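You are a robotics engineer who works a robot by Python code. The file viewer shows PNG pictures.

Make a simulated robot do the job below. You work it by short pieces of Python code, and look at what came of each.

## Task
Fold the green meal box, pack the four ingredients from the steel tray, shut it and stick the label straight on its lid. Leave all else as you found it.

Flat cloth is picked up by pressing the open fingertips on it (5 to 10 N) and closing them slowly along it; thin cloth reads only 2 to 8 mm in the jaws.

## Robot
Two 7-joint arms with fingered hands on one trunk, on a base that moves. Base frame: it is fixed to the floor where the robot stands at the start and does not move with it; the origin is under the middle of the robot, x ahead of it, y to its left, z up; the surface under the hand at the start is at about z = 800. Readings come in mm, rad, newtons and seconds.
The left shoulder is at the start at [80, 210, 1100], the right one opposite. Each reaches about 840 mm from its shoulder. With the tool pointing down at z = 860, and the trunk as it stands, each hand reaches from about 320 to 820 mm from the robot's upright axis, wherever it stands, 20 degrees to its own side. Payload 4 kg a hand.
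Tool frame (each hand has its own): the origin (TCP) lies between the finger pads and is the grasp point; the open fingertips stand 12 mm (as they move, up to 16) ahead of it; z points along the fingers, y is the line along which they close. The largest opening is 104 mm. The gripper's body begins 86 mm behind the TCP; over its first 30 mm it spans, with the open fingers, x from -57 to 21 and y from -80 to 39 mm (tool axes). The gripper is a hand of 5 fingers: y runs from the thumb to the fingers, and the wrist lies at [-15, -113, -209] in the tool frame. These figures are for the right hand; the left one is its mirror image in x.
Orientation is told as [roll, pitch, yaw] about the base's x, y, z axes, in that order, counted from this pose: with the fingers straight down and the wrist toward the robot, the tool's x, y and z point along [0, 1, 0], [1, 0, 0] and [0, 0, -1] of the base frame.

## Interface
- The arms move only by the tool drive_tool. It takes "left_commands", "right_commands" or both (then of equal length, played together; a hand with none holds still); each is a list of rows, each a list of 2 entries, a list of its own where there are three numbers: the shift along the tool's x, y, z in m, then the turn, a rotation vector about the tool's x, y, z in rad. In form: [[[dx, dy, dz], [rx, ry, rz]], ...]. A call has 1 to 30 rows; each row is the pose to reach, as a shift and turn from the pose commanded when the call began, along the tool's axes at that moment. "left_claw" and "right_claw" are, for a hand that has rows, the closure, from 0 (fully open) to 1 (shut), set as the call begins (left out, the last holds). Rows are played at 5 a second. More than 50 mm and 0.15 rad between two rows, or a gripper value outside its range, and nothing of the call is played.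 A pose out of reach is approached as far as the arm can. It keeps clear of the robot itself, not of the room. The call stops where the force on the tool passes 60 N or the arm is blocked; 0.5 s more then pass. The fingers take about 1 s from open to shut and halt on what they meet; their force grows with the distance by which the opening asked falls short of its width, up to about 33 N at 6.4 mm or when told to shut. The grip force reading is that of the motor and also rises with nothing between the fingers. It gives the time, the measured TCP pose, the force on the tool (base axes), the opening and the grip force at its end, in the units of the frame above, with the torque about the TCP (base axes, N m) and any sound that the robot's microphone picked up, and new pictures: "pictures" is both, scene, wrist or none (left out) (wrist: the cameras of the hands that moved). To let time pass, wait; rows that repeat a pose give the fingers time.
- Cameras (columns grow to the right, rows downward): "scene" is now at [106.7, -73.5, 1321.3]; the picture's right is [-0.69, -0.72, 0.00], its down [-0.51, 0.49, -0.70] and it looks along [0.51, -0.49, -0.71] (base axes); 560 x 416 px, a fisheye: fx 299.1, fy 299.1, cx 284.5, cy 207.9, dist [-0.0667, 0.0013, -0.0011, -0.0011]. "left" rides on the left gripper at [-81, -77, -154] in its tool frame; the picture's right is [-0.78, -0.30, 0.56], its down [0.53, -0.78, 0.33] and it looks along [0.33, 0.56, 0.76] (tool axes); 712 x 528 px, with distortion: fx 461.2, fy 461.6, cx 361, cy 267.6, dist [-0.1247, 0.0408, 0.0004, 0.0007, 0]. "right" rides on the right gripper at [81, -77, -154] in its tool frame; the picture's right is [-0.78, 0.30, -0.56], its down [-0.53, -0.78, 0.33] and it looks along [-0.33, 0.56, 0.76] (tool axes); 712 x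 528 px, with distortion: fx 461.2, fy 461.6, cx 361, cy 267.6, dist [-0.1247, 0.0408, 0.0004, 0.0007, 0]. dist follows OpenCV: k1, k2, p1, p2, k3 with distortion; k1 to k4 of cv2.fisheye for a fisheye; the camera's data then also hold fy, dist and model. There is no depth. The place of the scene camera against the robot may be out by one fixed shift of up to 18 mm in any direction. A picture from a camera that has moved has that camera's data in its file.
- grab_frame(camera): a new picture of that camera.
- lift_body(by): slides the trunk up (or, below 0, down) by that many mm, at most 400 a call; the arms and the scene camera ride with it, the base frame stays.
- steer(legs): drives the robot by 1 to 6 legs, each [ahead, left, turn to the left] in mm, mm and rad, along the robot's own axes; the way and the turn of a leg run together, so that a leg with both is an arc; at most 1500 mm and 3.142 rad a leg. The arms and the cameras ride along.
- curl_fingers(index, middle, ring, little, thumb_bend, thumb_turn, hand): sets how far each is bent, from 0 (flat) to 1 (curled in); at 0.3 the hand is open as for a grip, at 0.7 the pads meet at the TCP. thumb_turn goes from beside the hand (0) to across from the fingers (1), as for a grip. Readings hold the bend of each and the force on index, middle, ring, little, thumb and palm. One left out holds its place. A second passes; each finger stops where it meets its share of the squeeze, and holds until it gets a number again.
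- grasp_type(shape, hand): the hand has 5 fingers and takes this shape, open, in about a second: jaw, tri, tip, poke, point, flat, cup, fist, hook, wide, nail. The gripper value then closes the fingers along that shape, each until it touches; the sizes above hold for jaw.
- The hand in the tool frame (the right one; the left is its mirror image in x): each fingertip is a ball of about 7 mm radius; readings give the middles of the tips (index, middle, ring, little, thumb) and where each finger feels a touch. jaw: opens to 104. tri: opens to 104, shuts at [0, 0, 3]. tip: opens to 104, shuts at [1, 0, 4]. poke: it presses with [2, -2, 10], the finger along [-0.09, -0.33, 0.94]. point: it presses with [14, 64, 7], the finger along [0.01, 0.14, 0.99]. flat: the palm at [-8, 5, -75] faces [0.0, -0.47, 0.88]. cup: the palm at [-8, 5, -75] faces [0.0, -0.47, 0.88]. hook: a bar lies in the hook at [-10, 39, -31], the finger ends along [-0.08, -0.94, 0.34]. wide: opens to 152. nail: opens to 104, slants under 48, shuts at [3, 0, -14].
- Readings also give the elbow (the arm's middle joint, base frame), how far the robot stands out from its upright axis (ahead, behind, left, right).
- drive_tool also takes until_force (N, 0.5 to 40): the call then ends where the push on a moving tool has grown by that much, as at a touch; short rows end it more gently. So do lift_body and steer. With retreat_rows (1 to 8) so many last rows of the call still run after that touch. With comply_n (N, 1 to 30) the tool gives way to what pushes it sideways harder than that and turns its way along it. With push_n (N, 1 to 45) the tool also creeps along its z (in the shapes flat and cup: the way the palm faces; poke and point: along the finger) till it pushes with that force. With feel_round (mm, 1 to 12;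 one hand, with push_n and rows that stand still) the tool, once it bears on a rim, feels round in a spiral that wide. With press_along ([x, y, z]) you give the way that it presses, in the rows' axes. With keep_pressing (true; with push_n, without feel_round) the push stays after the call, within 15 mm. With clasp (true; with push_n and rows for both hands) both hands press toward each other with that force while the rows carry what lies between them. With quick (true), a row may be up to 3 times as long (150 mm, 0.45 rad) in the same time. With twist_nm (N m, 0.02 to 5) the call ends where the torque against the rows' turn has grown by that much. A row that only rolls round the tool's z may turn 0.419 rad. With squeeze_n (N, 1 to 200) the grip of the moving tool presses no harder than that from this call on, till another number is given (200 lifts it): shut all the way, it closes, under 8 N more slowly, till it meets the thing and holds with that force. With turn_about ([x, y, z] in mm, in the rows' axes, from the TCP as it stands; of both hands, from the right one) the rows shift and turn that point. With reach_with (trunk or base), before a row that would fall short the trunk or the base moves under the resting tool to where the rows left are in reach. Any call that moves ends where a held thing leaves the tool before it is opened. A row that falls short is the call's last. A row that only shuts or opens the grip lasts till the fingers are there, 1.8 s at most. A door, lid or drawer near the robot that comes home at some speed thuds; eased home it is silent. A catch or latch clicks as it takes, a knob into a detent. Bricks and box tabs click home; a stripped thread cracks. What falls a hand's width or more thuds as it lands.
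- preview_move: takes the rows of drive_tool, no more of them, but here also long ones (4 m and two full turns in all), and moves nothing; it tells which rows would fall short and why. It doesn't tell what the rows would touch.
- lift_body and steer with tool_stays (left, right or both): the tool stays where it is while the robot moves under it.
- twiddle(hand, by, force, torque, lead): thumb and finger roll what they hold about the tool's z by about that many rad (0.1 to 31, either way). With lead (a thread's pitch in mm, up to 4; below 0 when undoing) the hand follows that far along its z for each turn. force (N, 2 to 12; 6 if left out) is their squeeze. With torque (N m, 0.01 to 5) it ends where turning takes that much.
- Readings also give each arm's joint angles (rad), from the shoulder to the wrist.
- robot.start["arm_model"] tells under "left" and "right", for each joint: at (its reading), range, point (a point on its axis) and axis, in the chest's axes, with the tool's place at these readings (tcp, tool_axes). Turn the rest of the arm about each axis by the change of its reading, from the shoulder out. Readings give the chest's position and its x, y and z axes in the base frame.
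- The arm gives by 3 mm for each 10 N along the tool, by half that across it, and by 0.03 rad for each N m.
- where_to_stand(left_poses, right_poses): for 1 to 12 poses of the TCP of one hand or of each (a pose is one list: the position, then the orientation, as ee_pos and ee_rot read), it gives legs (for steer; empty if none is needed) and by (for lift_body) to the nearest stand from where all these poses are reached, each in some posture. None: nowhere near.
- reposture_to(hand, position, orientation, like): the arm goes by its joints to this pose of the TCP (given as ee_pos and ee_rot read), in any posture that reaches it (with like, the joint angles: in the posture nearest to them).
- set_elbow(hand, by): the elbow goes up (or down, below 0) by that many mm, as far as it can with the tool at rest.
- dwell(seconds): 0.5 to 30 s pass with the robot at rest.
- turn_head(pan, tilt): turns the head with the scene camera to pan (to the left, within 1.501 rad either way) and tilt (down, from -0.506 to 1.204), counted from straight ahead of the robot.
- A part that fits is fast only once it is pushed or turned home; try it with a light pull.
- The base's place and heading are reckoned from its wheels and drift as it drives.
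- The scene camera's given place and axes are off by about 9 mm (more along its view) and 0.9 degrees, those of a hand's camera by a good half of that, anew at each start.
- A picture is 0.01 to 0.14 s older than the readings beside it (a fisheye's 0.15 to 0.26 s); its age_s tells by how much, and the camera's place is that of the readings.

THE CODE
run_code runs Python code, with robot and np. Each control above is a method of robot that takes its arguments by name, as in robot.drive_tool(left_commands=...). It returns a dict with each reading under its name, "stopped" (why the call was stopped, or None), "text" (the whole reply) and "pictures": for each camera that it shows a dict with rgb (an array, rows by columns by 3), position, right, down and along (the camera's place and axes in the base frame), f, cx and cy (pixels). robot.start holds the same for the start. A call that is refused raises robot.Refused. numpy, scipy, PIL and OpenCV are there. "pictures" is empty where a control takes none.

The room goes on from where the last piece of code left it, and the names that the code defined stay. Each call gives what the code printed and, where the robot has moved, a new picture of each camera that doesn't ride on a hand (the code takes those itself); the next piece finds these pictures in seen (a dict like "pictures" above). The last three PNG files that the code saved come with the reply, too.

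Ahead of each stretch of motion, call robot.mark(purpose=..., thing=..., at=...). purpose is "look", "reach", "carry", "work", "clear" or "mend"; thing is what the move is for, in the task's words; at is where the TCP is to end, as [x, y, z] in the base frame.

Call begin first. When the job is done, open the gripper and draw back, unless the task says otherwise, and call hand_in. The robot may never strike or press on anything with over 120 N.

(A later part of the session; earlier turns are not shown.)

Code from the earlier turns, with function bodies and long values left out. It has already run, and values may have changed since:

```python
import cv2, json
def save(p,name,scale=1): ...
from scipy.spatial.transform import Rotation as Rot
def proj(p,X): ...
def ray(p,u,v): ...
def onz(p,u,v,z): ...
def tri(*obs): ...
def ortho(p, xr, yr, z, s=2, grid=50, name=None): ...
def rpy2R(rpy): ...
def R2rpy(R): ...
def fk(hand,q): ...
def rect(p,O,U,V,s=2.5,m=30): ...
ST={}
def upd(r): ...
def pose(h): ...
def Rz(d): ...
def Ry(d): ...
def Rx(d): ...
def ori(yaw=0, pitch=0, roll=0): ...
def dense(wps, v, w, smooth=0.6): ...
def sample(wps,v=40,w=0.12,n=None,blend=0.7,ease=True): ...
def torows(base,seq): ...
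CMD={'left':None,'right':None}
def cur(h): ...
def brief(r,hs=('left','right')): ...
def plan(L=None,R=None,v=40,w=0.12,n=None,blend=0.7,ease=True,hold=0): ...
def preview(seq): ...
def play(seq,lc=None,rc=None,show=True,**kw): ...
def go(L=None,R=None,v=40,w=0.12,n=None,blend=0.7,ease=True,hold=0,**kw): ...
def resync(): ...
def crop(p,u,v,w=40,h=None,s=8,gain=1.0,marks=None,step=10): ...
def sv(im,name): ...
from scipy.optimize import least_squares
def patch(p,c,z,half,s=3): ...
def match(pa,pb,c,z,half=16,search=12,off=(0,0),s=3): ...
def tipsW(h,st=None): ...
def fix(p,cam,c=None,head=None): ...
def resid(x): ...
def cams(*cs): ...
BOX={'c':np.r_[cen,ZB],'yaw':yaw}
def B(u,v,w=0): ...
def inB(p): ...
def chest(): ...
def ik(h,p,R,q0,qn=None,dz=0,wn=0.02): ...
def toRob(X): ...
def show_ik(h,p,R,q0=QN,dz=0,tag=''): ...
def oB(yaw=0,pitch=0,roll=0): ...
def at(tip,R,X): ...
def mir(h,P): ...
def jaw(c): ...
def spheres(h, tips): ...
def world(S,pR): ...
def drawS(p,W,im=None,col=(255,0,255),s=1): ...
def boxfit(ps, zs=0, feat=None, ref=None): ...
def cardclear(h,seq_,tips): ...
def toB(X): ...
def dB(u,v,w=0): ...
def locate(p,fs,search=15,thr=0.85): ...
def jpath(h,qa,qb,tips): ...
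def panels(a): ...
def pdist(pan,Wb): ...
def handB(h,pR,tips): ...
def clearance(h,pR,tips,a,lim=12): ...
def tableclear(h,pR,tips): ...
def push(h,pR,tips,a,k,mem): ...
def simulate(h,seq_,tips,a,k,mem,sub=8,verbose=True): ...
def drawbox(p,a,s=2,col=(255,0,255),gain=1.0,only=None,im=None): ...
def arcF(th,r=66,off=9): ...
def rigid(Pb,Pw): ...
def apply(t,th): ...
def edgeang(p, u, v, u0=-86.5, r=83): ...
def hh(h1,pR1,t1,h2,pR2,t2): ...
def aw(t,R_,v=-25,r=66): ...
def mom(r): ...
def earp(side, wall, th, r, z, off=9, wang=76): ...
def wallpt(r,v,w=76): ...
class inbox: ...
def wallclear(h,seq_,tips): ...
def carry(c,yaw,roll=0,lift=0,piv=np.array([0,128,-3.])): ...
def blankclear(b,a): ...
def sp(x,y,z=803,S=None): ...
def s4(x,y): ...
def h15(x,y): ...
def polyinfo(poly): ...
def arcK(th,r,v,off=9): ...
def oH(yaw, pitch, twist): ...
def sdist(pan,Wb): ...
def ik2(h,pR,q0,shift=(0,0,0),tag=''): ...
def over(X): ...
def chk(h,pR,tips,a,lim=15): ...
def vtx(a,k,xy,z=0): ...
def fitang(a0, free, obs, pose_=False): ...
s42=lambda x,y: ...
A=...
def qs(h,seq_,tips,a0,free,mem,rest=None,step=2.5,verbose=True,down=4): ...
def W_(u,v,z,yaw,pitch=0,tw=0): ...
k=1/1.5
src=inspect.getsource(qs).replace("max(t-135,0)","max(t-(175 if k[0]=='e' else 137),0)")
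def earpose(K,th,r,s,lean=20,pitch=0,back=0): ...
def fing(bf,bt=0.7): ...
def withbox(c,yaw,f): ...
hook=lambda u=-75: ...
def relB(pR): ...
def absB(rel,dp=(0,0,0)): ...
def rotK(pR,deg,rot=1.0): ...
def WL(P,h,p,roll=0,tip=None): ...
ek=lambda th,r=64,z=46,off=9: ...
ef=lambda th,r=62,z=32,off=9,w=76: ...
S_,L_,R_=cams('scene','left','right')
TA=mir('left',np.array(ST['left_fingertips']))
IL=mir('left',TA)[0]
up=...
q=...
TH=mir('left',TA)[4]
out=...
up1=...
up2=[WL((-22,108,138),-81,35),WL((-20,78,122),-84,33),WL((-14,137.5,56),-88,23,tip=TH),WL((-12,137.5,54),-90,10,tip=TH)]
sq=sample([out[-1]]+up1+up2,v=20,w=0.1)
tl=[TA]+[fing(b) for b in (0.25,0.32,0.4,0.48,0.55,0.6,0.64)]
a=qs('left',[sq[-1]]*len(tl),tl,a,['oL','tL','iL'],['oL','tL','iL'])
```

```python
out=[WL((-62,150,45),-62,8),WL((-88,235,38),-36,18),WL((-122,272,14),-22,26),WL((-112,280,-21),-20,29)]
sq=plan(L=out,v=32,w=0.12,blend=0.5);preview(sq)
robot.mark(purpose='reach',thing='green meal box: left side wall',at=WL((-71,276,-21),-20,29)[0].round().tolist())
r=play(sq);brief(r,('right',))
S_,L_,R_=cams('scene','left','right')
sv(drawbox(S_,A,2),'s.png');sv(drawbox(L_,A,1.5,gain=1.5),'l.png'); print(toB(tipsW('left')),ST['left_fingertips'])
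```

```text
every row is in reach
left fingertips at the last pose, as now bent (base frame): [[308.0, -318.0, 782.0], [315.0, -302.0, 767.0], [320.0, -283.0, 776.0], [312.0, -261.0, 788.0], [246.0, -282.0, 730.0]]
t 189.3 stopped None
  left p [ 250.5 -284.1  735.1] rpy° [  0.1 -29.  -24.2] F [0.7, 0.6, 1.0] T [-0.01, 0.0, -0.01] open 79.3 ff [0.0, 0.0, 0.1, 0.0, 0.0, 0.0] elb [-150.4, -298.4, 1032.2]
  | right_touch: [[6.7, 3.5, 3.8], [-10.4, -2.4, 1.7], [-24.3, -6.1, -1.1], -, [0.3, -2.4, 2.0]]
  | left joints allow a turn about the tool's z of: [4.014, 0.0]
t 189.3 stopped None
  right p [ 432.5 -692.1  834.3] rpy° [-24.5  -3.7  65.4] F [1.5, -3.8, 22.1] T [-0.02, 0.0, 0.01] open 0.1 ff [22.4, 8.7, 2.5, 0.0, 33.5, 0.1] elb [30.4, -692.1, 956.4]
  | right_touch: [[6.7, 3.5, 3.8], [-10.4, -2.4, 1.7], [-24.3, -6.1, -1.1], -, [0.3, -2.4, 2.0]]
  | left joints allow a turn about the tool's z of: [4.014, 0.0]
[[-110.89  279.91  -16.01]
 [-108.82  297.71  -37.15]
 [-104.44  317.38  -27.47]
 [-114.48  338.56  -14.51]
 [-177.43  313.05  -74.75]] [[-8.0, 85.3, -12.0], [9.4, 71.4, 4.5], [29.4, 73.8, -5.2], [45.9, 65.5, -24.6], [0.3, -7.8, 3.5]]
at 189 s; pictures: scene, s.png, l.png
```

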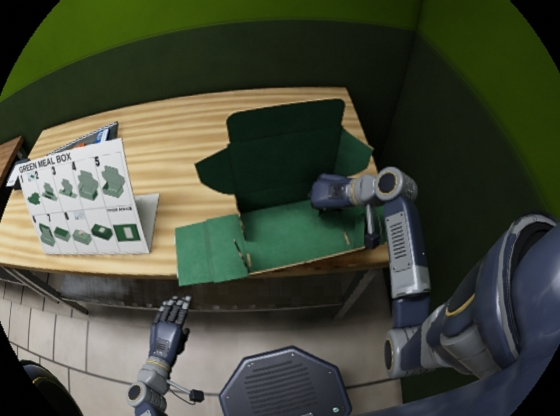

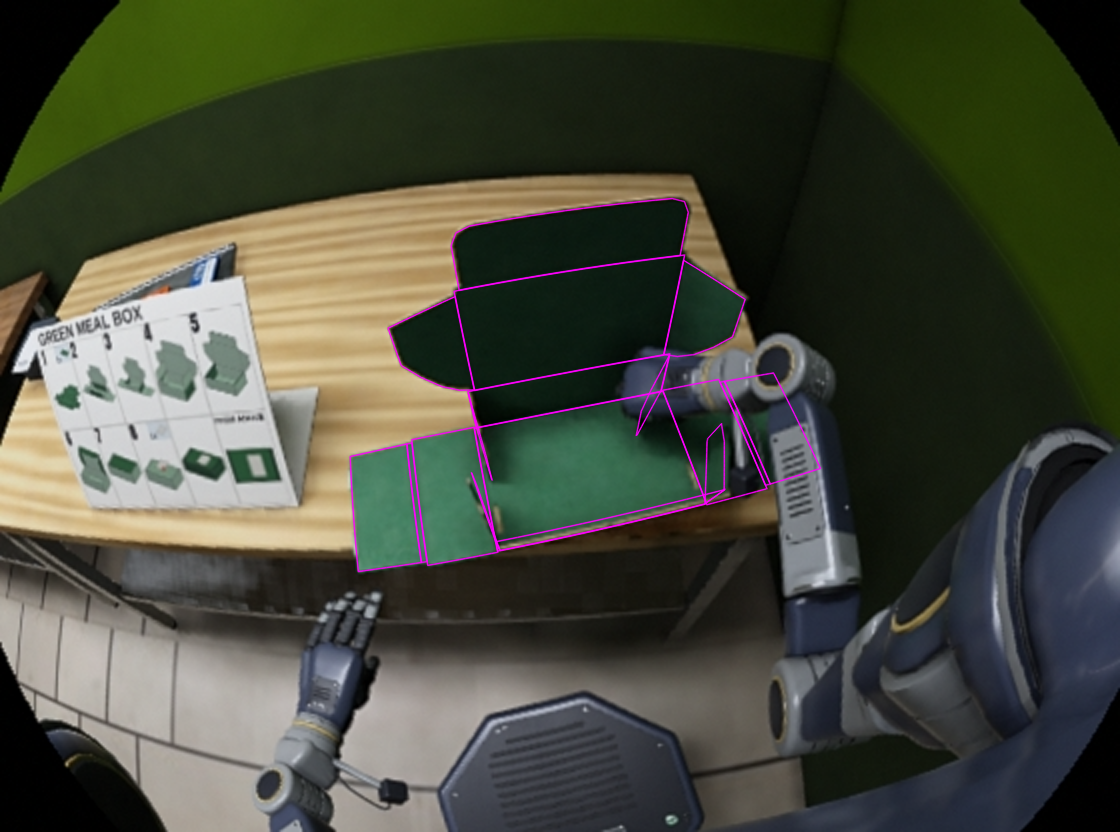

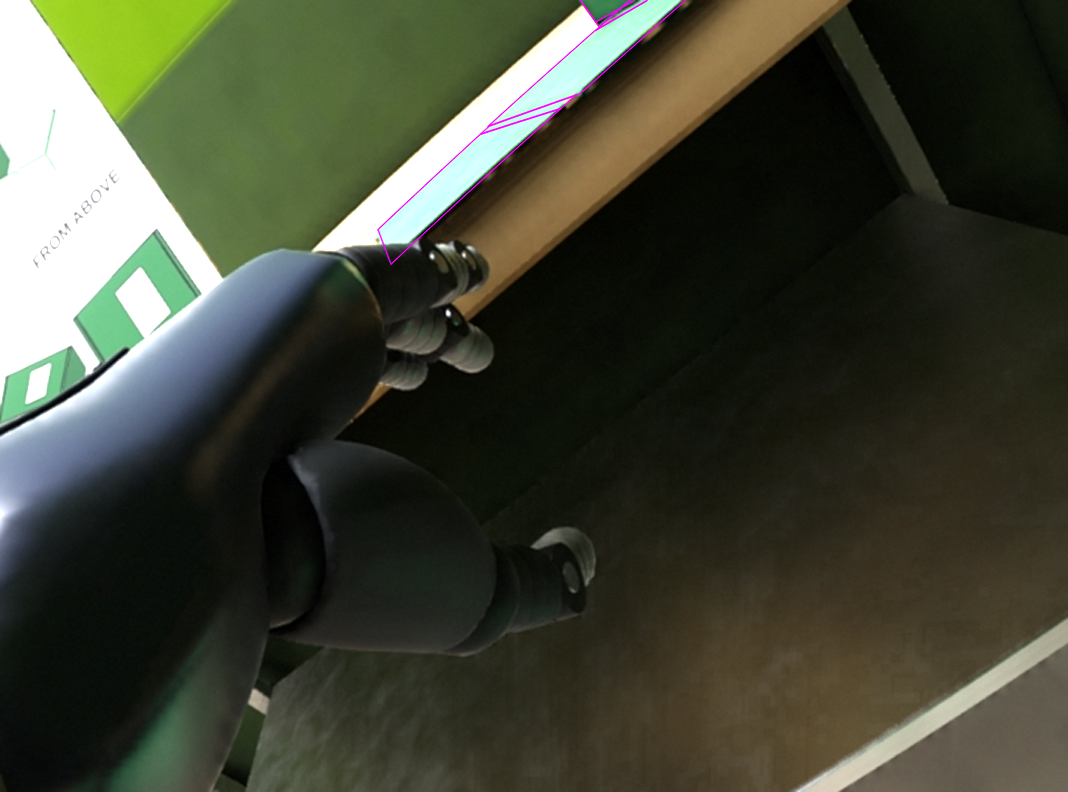

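```python
TA=mir('left',np.array(ST['left_fingertips']));IL=mir('left',TA)[0];A.update(eFL=79)
up1=[WL((-70,276,-17),-20,29),WL((-68,275,18),-22,29),WL((-57,258,68),-38,28),WL((-45,224,113),-55,28),WL((-32,184,140),-70,30),WL((-27,160,146),-75,31)]
sq=plan(L=up1,v=20,w=0.1,blend=0.5)
a=qs('left',[cur('left')]+sq['left'],TA,A,['oL','tL','iL'],['oL','tL','iL'])
preview(sq)
robot.mark(purpose='work',thing='green meal box: left side wall',at=up1[-1][0].round().tolist())
r=play(sq);brief(r,('right',))
S_,L_,R_=cams('scene','left','right')
sv(drawbox(S_,a,2),'s.png');sv(drawbox(L_,a,1.5,gain=1.5),'l.png');sv(drawbox(R_,a,1.5,gain=1.5),'r.png'); print(toB(tipsW('left')),ST['left_fingertips'])
```

```text
1 {'oL': 0, 'tL': 0, 'iL': 0} {} tab 42.8 wall 718 card 71.7
2 {'oL': 0, 'tL': 0, 'iL': 0} {} tab 23.6 wall 719 card 59.3
3 {'oL': 2, 'tL': 2, 'iL': 1} {'iL': (-0.0, 'I0.8')} tab 12.0 wall 722 card 57.8
4 {'oL': 7, 'tL': 4, 'iL': 4} {'iL': (-0.1, 'I0.8')} tab 9.9 wall 726 card 59.2
5 {'oL': 12, 'tL': 7, 'iL': 6} {'iL': (-0.1, 'I0.7')} tab 10.5 wall 738 card 62.6
6 {'oL': 17, 'tL': 9, 'iL': 8} {'iL': (-0.1, 'I0.7')} tab 21.9 wall 755 card 66.7
7 {'oL': 22, 'tL': 10, 'iL': 9} {'iL': (-0.2, 'I0.9')} tab 38.2 wall 763 card 71.4
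8 {'oL': 27, 'tL': 12, 'iL': 10} {'iL': (-0.2, 'I1.0')} tab 53.7 wall 755 card 70.9
9 {'oL': 33, 'tL': 14, 'iL': 12} {'iL': (-0.2, 'I1.0')} tab 54.2 wall 744 card 72.1
10 {'oL': 38, 'tL': 16, 'iL': 14} {'iL': (-0.3, 'I1.0')} tab 57.6 wall 734 card 76.6
11 {'oL': 44, 'tL': 17, 'iL': 15} {'iL': (-0.3, 'I1.0')} tab 61.7 wall 722 card 80.4
12 {'oL': 49, 'tL': 19, 'iL': 17} {'iL': (-0.3, 'I1.0')} tab 66.9 wall 708 card 80.6
13 {'oL': 54, 'tL': 20, 'iL': 18} {'iL': (-0.3, 'I1.0')} tab 74.5 wall 695 card 77.6
14 {'oL': 59, 'tL': 21, 'iL': 19} {'iL': (-0.3, 'I1.0')} tab 79.1 wall 679 card 75.6
15 {'oL': 62, 'tL': 22, 'iL': 19} {'iL': (-0.3, 'I1.0')} tab 80.8 wall 671 card 74.7
every row is in reach
left fingertips at the last pose, as now bent (base frame): [[386.0, -445.0, 948.0], [402.0, -439.0, 927.0], [421.0, -433.0, 936.0], [435.0, -412.0, 948.0], [380.0, -373.0, 887.0]]
t 192.7 stopped None
  left p [ 381.1 -375.3  894.7] rpy° [ -0.6 -31.3 -78.8] F [-0.1, 8.8, -2.0] T [-0.33, -0.01, -0.04] open 71.9 ff [8.6, 0.1, 0.0, 0.0, 0.0, 0.1] elb [71.0, -250.6, 956.1]
  | left_touch: [[-11.0, 85.9, -4.7], -, -, -, -]
  | right_touch: [[5.6, 3.7, 3.8], [-10.1, -2.2, 2.3], [-24.4, -8.1, -1.9], -, [0.8, -2.8, 1.9]]
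  | left joints allow a turn about the tool's z of: [2.443, -2.793]
t 192.7 stopped None
  right p [ 432.4 -693.7  837.7] rpy° [-24.7  -3.8  65.1] F [2.9, -6.5, 24.8] T [0.12, 0.0, -0.02] open 0.1 ff [24.3, 7.8, 1.0, 0.1, 34.5, 0.1] elb [30.7, -695.7, 957.7]
  | left_touch: [[-11.0, 85.9, -4.7], -, -, -, -]
  | right_touch: [[5.6, 3.7, 3.8], [-10.1, -2.2, 2.3], [-24.4, -8.1, -1.9], -, [0.8, -2.8, 1.9]]
  | left joints allow a turn about the tool's z of: [2.443, -2.793]
[[-25.67 166.95 138.44]
 [ -9.99 170.94 124.84]
 [  8.64 179.03 134.19]
 [ 20.23 199.92 146.3 ]
 [-36.83 234.35  84.66]] [[-6.9, 78.2, -7.1], [9.4, 71.4, 4.5], [29.4, 73.8, -5.2], [45.9, 65.5, -24.6], [0.3, -7.8, 3.5]]
at 193 s; pictures: scene, s.png, l.png, r.png
```

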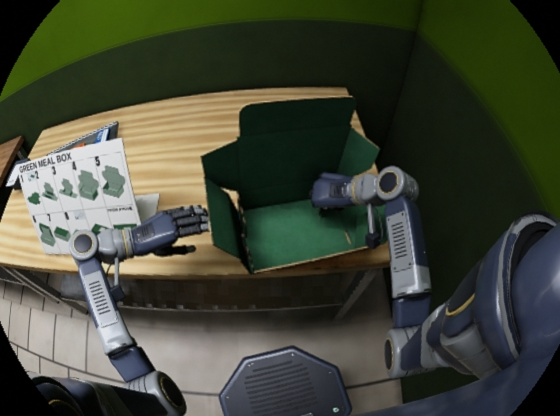

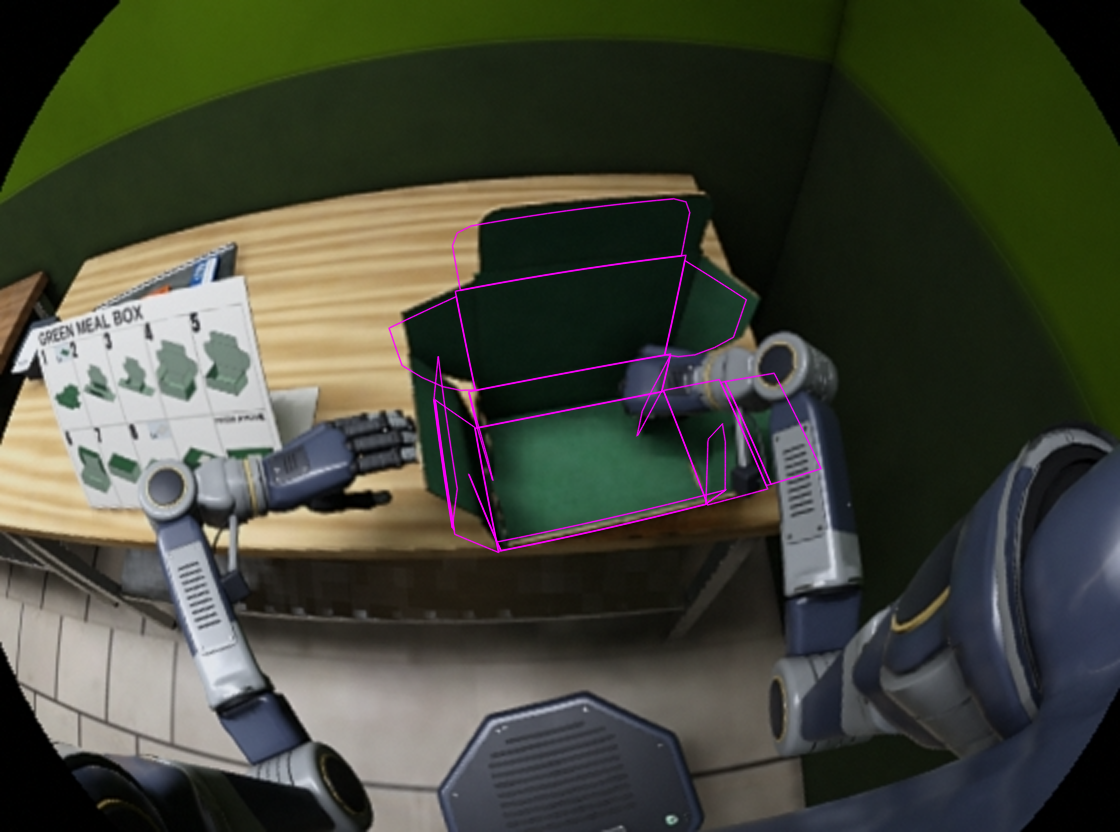

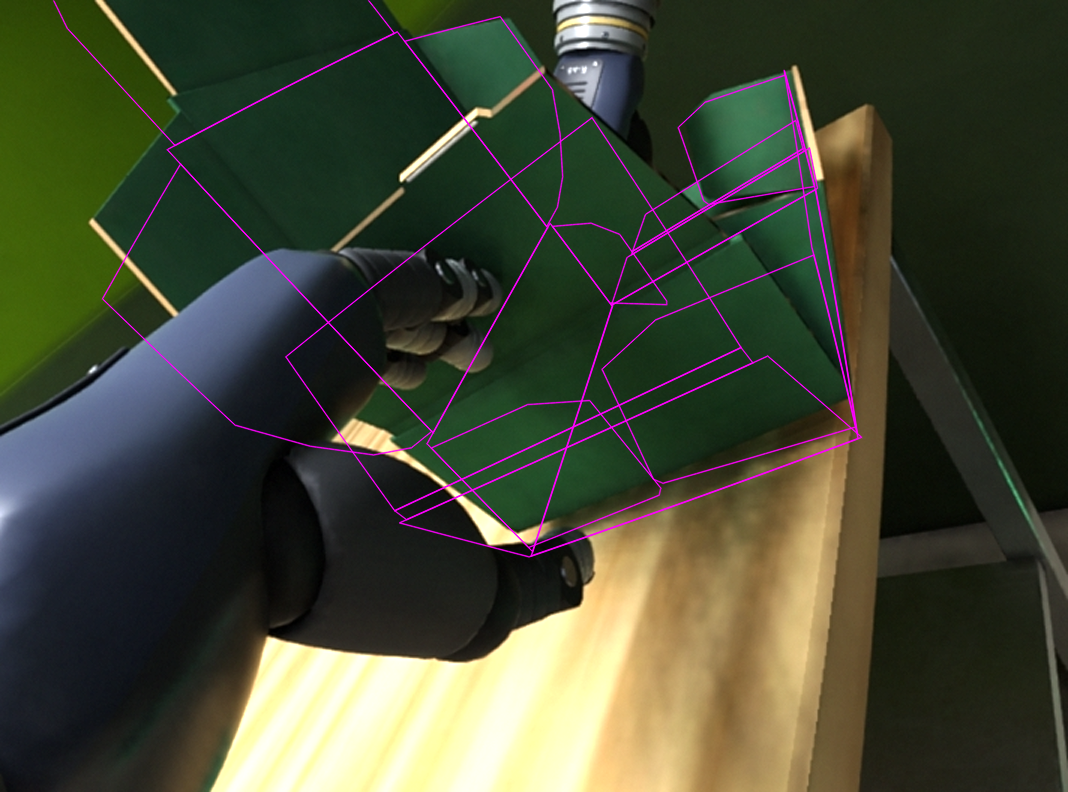

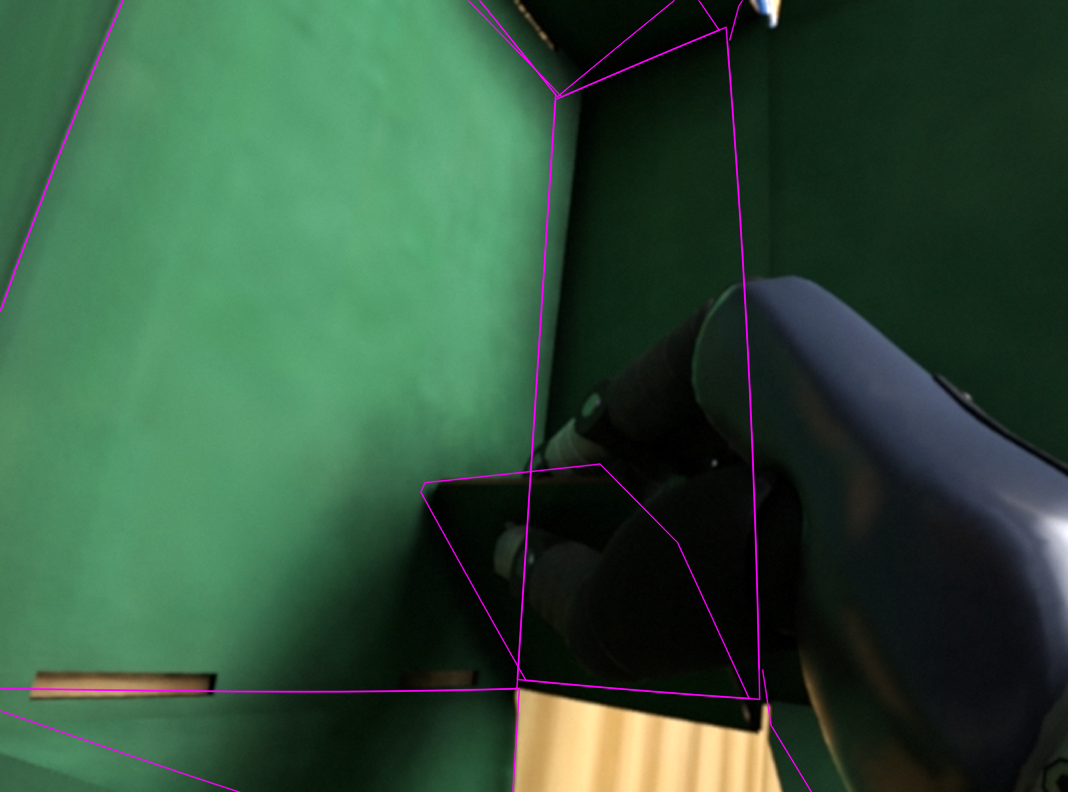

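```python
sv(crop(S_,235,205,w=60,h=70,s=8,gain=1.8),'s.png')
sv(np.clip(cv2.resize(L_['rgb'],None,fx=1.5,fy=1.5,interpolation=cv2.INTER_CUBIC).astype(float)*1.8,0,255).astype(np.uint8),'l.png')
sv(np.clip(cv2.resize(R_['rgb'][:200,250:650],None,fx=3,fy=3,interpolation=cv2.INTER_CUBIC).astype(float)*3,0,255).astype(np.uint8),'r.png')
```

```text
at 193 s; pictures: s.png, l.png, r.png
```

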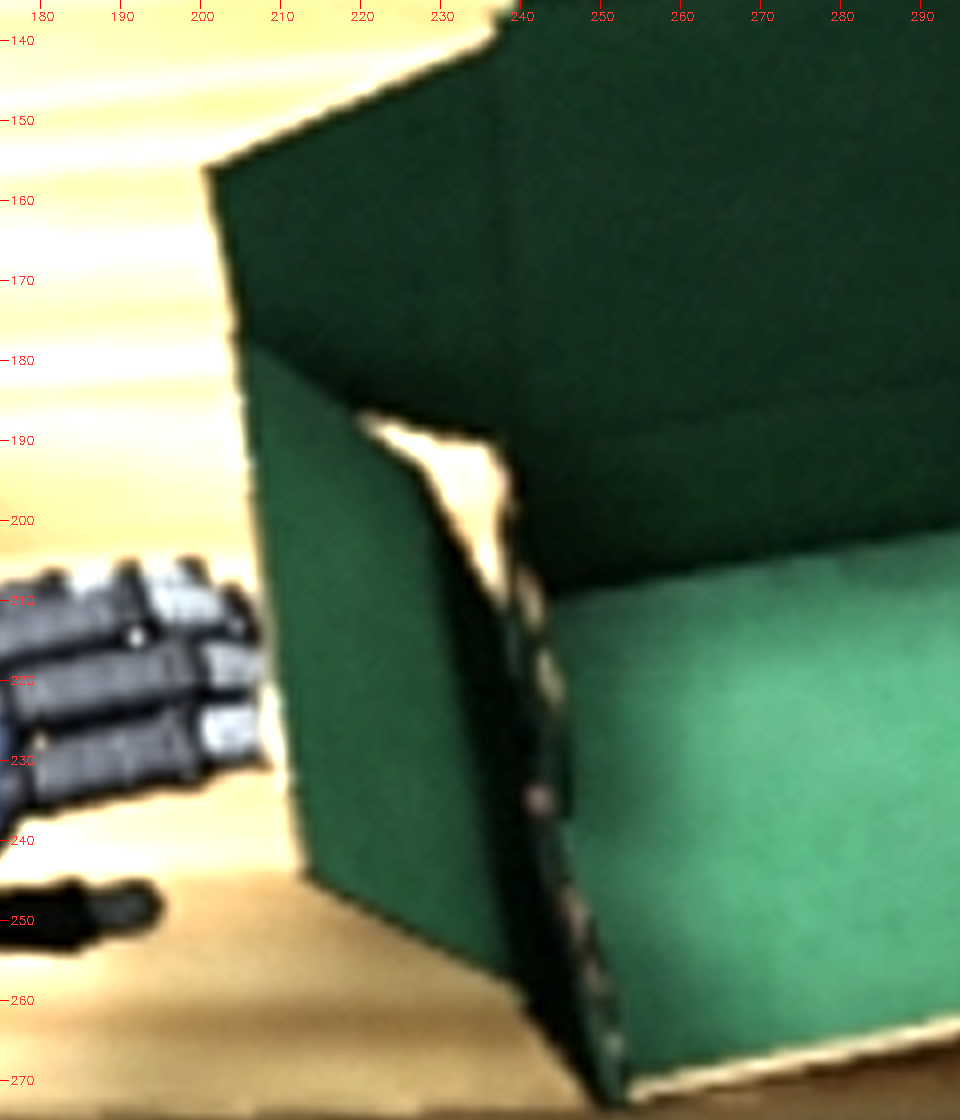

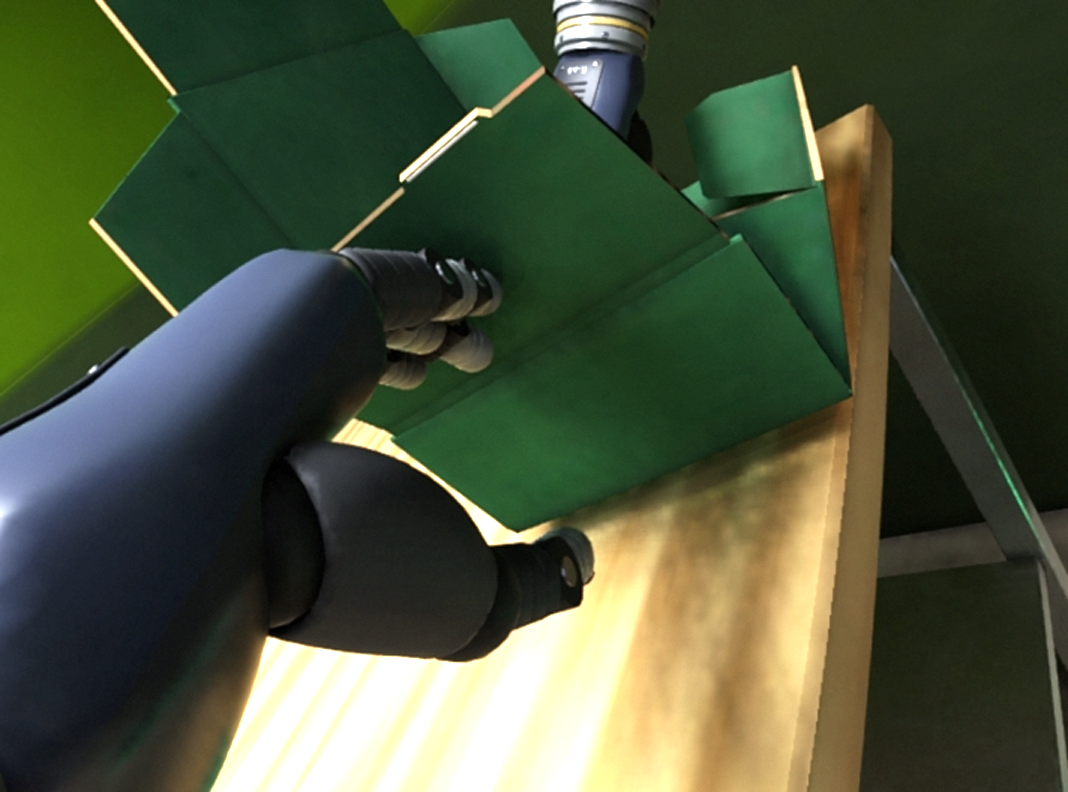

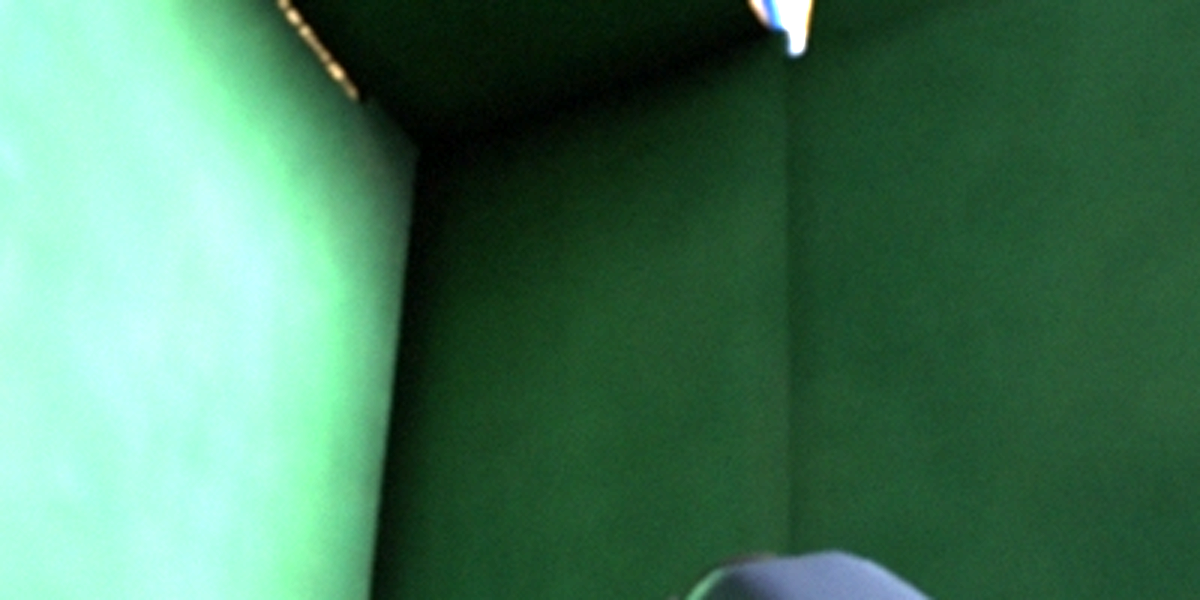

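```python
def fit6(a0,free,obs,show=True,w6=(0.0,)*6):
    # box pose with tilt: returns angles, and (t,rotvec) in the box frame
    def f(x):
        a=dict(a0);a.update(zip(free,x[:len(free)]));t=x[-6:-3];Q=Rot.from_rotvec(np.radians(x[-3:])).as_matrix();res=[]
        for p,k_,xy,u,v in obs: res+=list(proj(p,B(*(Q@vtx(a,k_,xy)+t)))-[u,v])
        return np.r_[res,x[-6:]*np.array(w6)]
    s=least_squares(f,[a0.get(k_,0.) for k_ in free]+[0]*6,loss='soft_l1')
    a=dict(a0);a.update({k_:round(float(v),1) for k_,v in zip(free,s.x)})
    if show: print({k_:a[k_] for k_ in free},'t',s.x[-6:-3],'rot',s.x[-3:],'res',np.round(s.fun[:-6],1))
    return a,s.x[-6:]
obs=[(L_,'oL',(-88,0),850*k,395*k),(L_,'oL',(88,0),519*k,531*k),(L_,'oL',(-88,84),738*k,235*k),(L_,'oL',(88,84),393*k,439*k),(L_,'iL',(-81,79.5),544*k,67*k),(L_,'dL',(136,73),92*k,220*k),(L_,'lid',(168.5,117),171*k,98*k),(L_,'F',(-83,125),820*k,180*k),(L_,'F',(-83,-125),795*k,67*k),(L_,'dR',(136,-73),510*k,18*k),(S_,'dL',(136,73),201,156),(S_,'iL',(-81,79.5),213,245),(S_,'iL',(81,79.5),206,178),(R_,'base',(86.5,125),581*k,93*k),(R_,'base',(-46,-121.5),124*k,686*k),(R_,'K',(83,125),773*k,24*k)]
a,x=fit6(dict(A,oL=80,tL=0,iL=0),['oL','iL','K','lid','dL','F','dR'],obs)
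print(vtx(a,'iL',(81,79.5)),vtx(a,'dL',(73,73)),vtx(a,'dL',(45,56)))
```

```text
{'oL': 76.1, 'iL': -16.6, 'K': 90.4, 'lid': 1.2, 'dL': 0.4, 'F': 70.3, 'dR': 36.4} t [-3.05 -5.45  8.28] rot [ 4.03 -0.19  0.68] res [ 1.  -2.7 -2.4 -3.3  1.5  0.9 -1.4 -2.4  0.2  0.3  3.9  0.6  1.8  0.5 -0.8 -0.3  1.4 -3.5 -0.5 -0.4  0.6 -0.7  1.1 -0.6 -0.4 -1.8  0.8 -4.1  0.9 -1.1 -3.6  0.5]
[ 81.   190.21 155.33] [ 83.37 190.   154.46] [ 84.27 173.   126.47]
at 193 s; pictures: none, as the robot has not moved
```

```python
pr=pose('right');CMD['right']=(pr[0]-[0,0,12],pr[1])
base=(np.array([432.5,-692.1,834.3]),pr[1])
tR=rotK(base,-6,1.1);print(tR[0]-CMD['right'][0])
cl=cur('left');tL=(cl[0]+dB(0,20,-5),cl[1])
sq={'left':[(cl[0]+dB(0,10,-2.5),cl[1]),tL,tL,tL,tL],'right':[CMD['right'],CMD['right']]+sample([CMD['right'],tR],n=3,ease=False)}
robot.mark(purpose='mend',thing='green meal box: left side wall',at=tL[0].round().tolist())
r=play(sq)
S_,L_,R_=cams('scene','left','right')
a=dict(A,oL=65,tL=8,iL=8,K=87)
sv(drawbox(S_,a,2),'s.png');sv(drawbox(L_,a,1.5,gain=1.5),'l.png');sv(drawbox(R_,a,1.5,gain=1.5),'r.png'); print(toB(tipsW('left')),ST['left_fingertips'])
```

```text
[ 3.78  1.33 13.42]
t 194.3 stopped None
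  left p [ 384.  -358.7  891.1] rpy° [ -0.5 -30.8 -78.9] F [-0.3, 2.4, 0.3] T [-0.12, -0.01, -0.07] open 78.2 ff [2.3, 0.0, 0.0, 0.0, 0.1, 0.0] elb [80.8, -244.6, 956.1]
  right p [ 436.1 -691.4  840.8] rpy° [-17.7  -1.2  65.2] F [1.2, -2.6, 2.0] T [0.0, -0.18, 0.04] open 0.1 ff [17.8, 13.0, 0.9, 3.0, 31.1, 0.0] elb [55.4, -729.1, 963.2]
  | left_touch: [[-11.6, 91.1, -9.4], -, -, -, -]
  | right_touch: [[7.6, 2.8, 3.8], [-6.2, -1.8, 1.8], [-24.7, -8.3, -1.7], [-55.3, 21.7, -41.5], [2.2, -1.7, 2.2]]
  | left joints allow a turn about the tool's z of: [2.269, -2.793]
  | right joints allow a turn about the tool's z of: [2.618, -3.142]
[[-23.94 179.54 140.49]
 [ -8.29 187.41 120.69]
 [ 10.34 195.43 130.12]
 [ 21.92 216.21 142.43]
 [-35.16 251.18  81.1 ]] [[-7.9, 84.5, -10.6], [9.4, 71.4, 4.5], [29.4, 73.8, -5.2], [45.9, 65.5, -24.6], [0.3, -7.8, 3.5]]
at 195 s; pictures: scene, s.png, l.png, r.png
```

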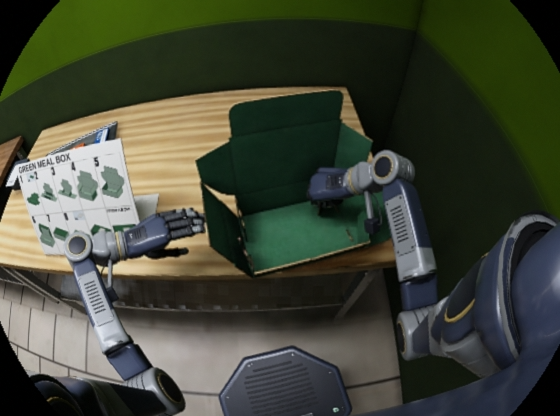

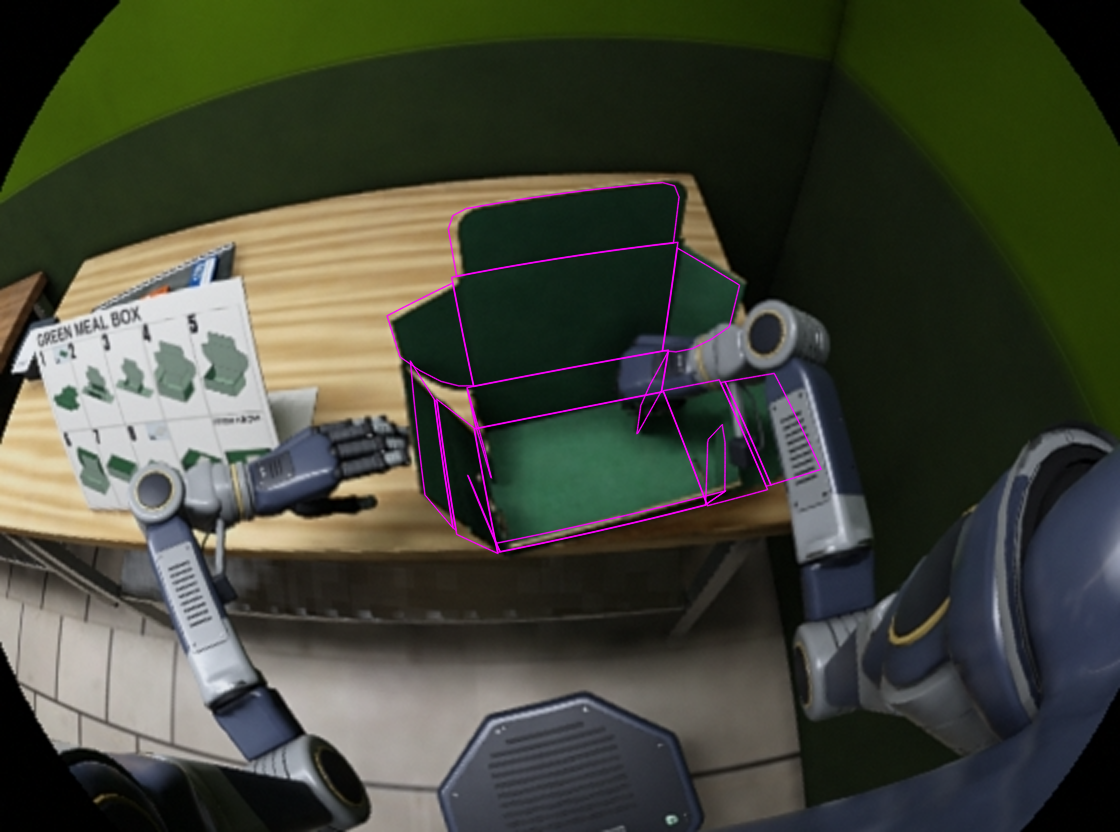

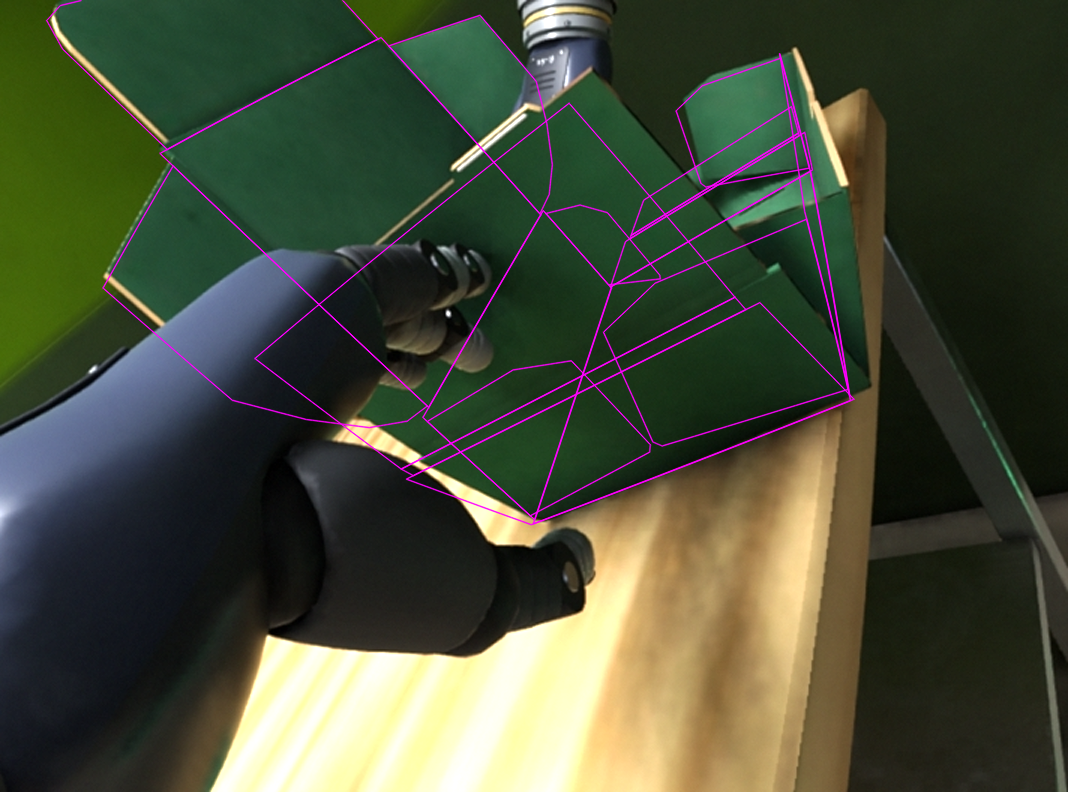

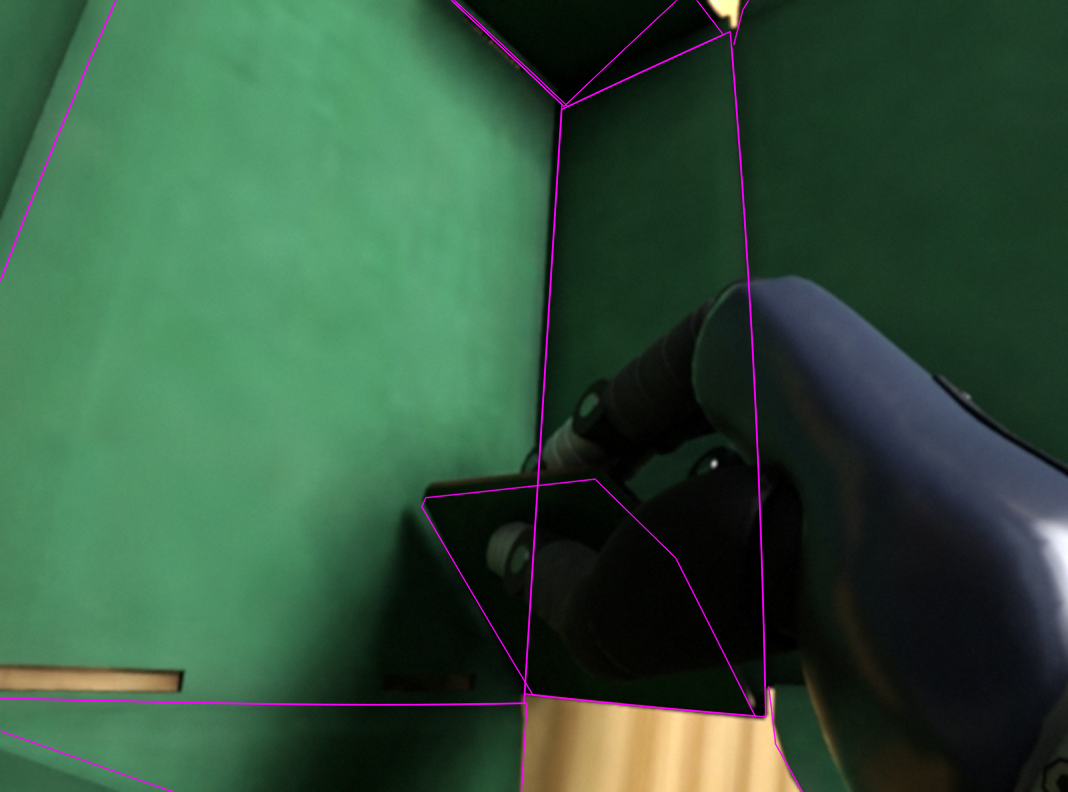

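```python
obs=[(L_,'oL',(-88,0),871*k,386*k),(L_,'oL',(88,0),532*k,520*k),(L_,'oL',(-88,84),776*k,263*k),(L_,'iL',(-81,79.5),591*k,68*k),(L_,'dL',(136,73),106*k,276*k),(L_,'lid',(168.5,117),166*k,150*k),(L_,'F',(-83,125),845*k,186*k),(L_,'F',(-83,-125),795*k,48*k),(L_,'dR',(136,-73),480*k,14*k),(S_,'dL',(136,73),196,159),(S_,'iL',(-81,79.5),210,245),(S_,'iL',(81,79.5),201.5,182),(R_,'base',(86.5,125),562*k,106*k),(R_,'base',(-31,-121.5),183*k,681*k),(R_,'K',(83,125),733*k,30*k),(R_,'base',(86.5,-128),523*k,697*k)]
a,x=fit6(dict(A,oL=70,tL=4,iL=0),['oL','iL','K','lid','dL','F','dR'],obs)
print(vtx(a,'iL',(81,79.5)),vtx(a,'dL',(73,73)),vtx(a,'dL',(45,56)))
sv(crop(S_,235,205,w=60,h=70,s=8,gain=1.8),'s.png')
```

```text
{'oL': 70.1, 'iL': 1.1, 'K': 81.6, 'lid': 5.7, 'dL': 2.6, 'F': 68.8, 'dR': 51.5} t [-2.55 -1.33  0.03] rot [ 0.62 -0.25  1.75] res [-3.1 -1.1  3.2  0.2 -1.6  0.1 -0.   0.8 -0.6 -0.6 -4.5 -0.3  0.7  0.2 -1.4  1.3  0.9  0.4 -2.7 -0.3  4.7  5.   3.1  0.1 -4.4 -6.1 -1.  -0.1 -0.1  0.1  0.7  0.6]
[ 81.   178.82 161.08] [ 98.76 189.92 153.68] [ 98.21 172.94 125.68]
at 195 s; pictures: s.png
```

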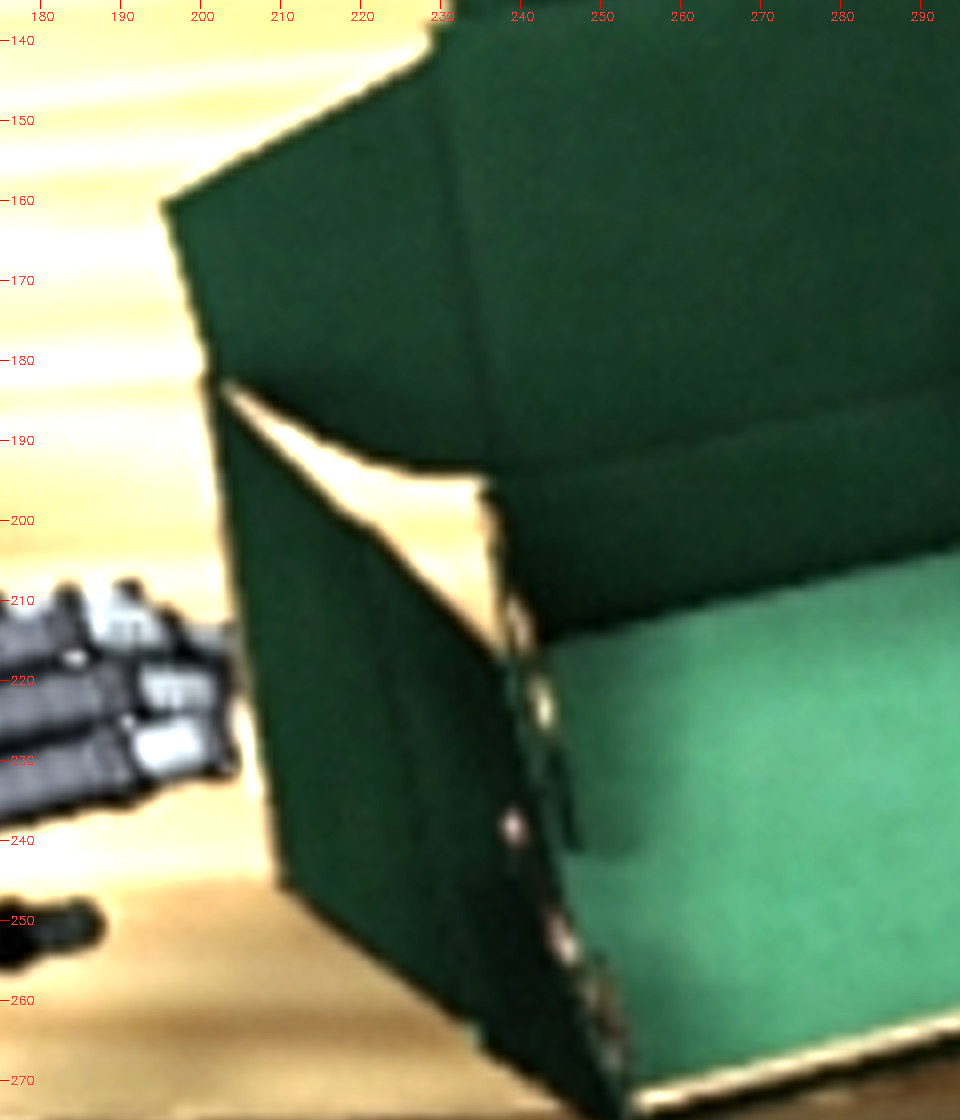

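```python
for nm,o in (('iL front corner',((L_,591*k,68*k),(S_,210,245))),('oL front top',((L_,776*k,263*k),(S_,235,265))),('dL top',((L_,106*k,276*k),(S_,195.5,160.5))),('lid corner',((L_,166*k,150*k),(S_,229,142)))):
    X=tri(*o);print(nm,X, toB(X[0] if isinstance(X,tuple) else X))
sv(drawbox(S_,a,3),'s.png')
print(ST['left_touch'],ST['left_force'],ST['right_force'])
```

```text
iL front corner (array([ 327.23, -422.54,  969.07]), [5.889466838683277, 5.889466838683214]) [-86.07 178.54 166.07]
oL front top (array([ 318.7 , -452.93,  880.87]), [3.3280458179708927, 3.328045817970927]) [-92.35 147.62  77.87]
dL top (array([ 504.11, -426.56, 1020.02]), [2.903267855025048, 2.903267855025085]) [ 90.63 187.49 217.02]
lid corner (array([ 502.52, -500.47, 1049.2 ]), [3.787132616227362, 3.7871326162273786]) [ 94.46 113.66 246.2 ]
[[-11.6, 91.1, -9.4], None, None, None, None] [-0.3, 2.4, 0.3] [1.2, -2.6, 2.0]
at 195 s; pictures: s.png
```

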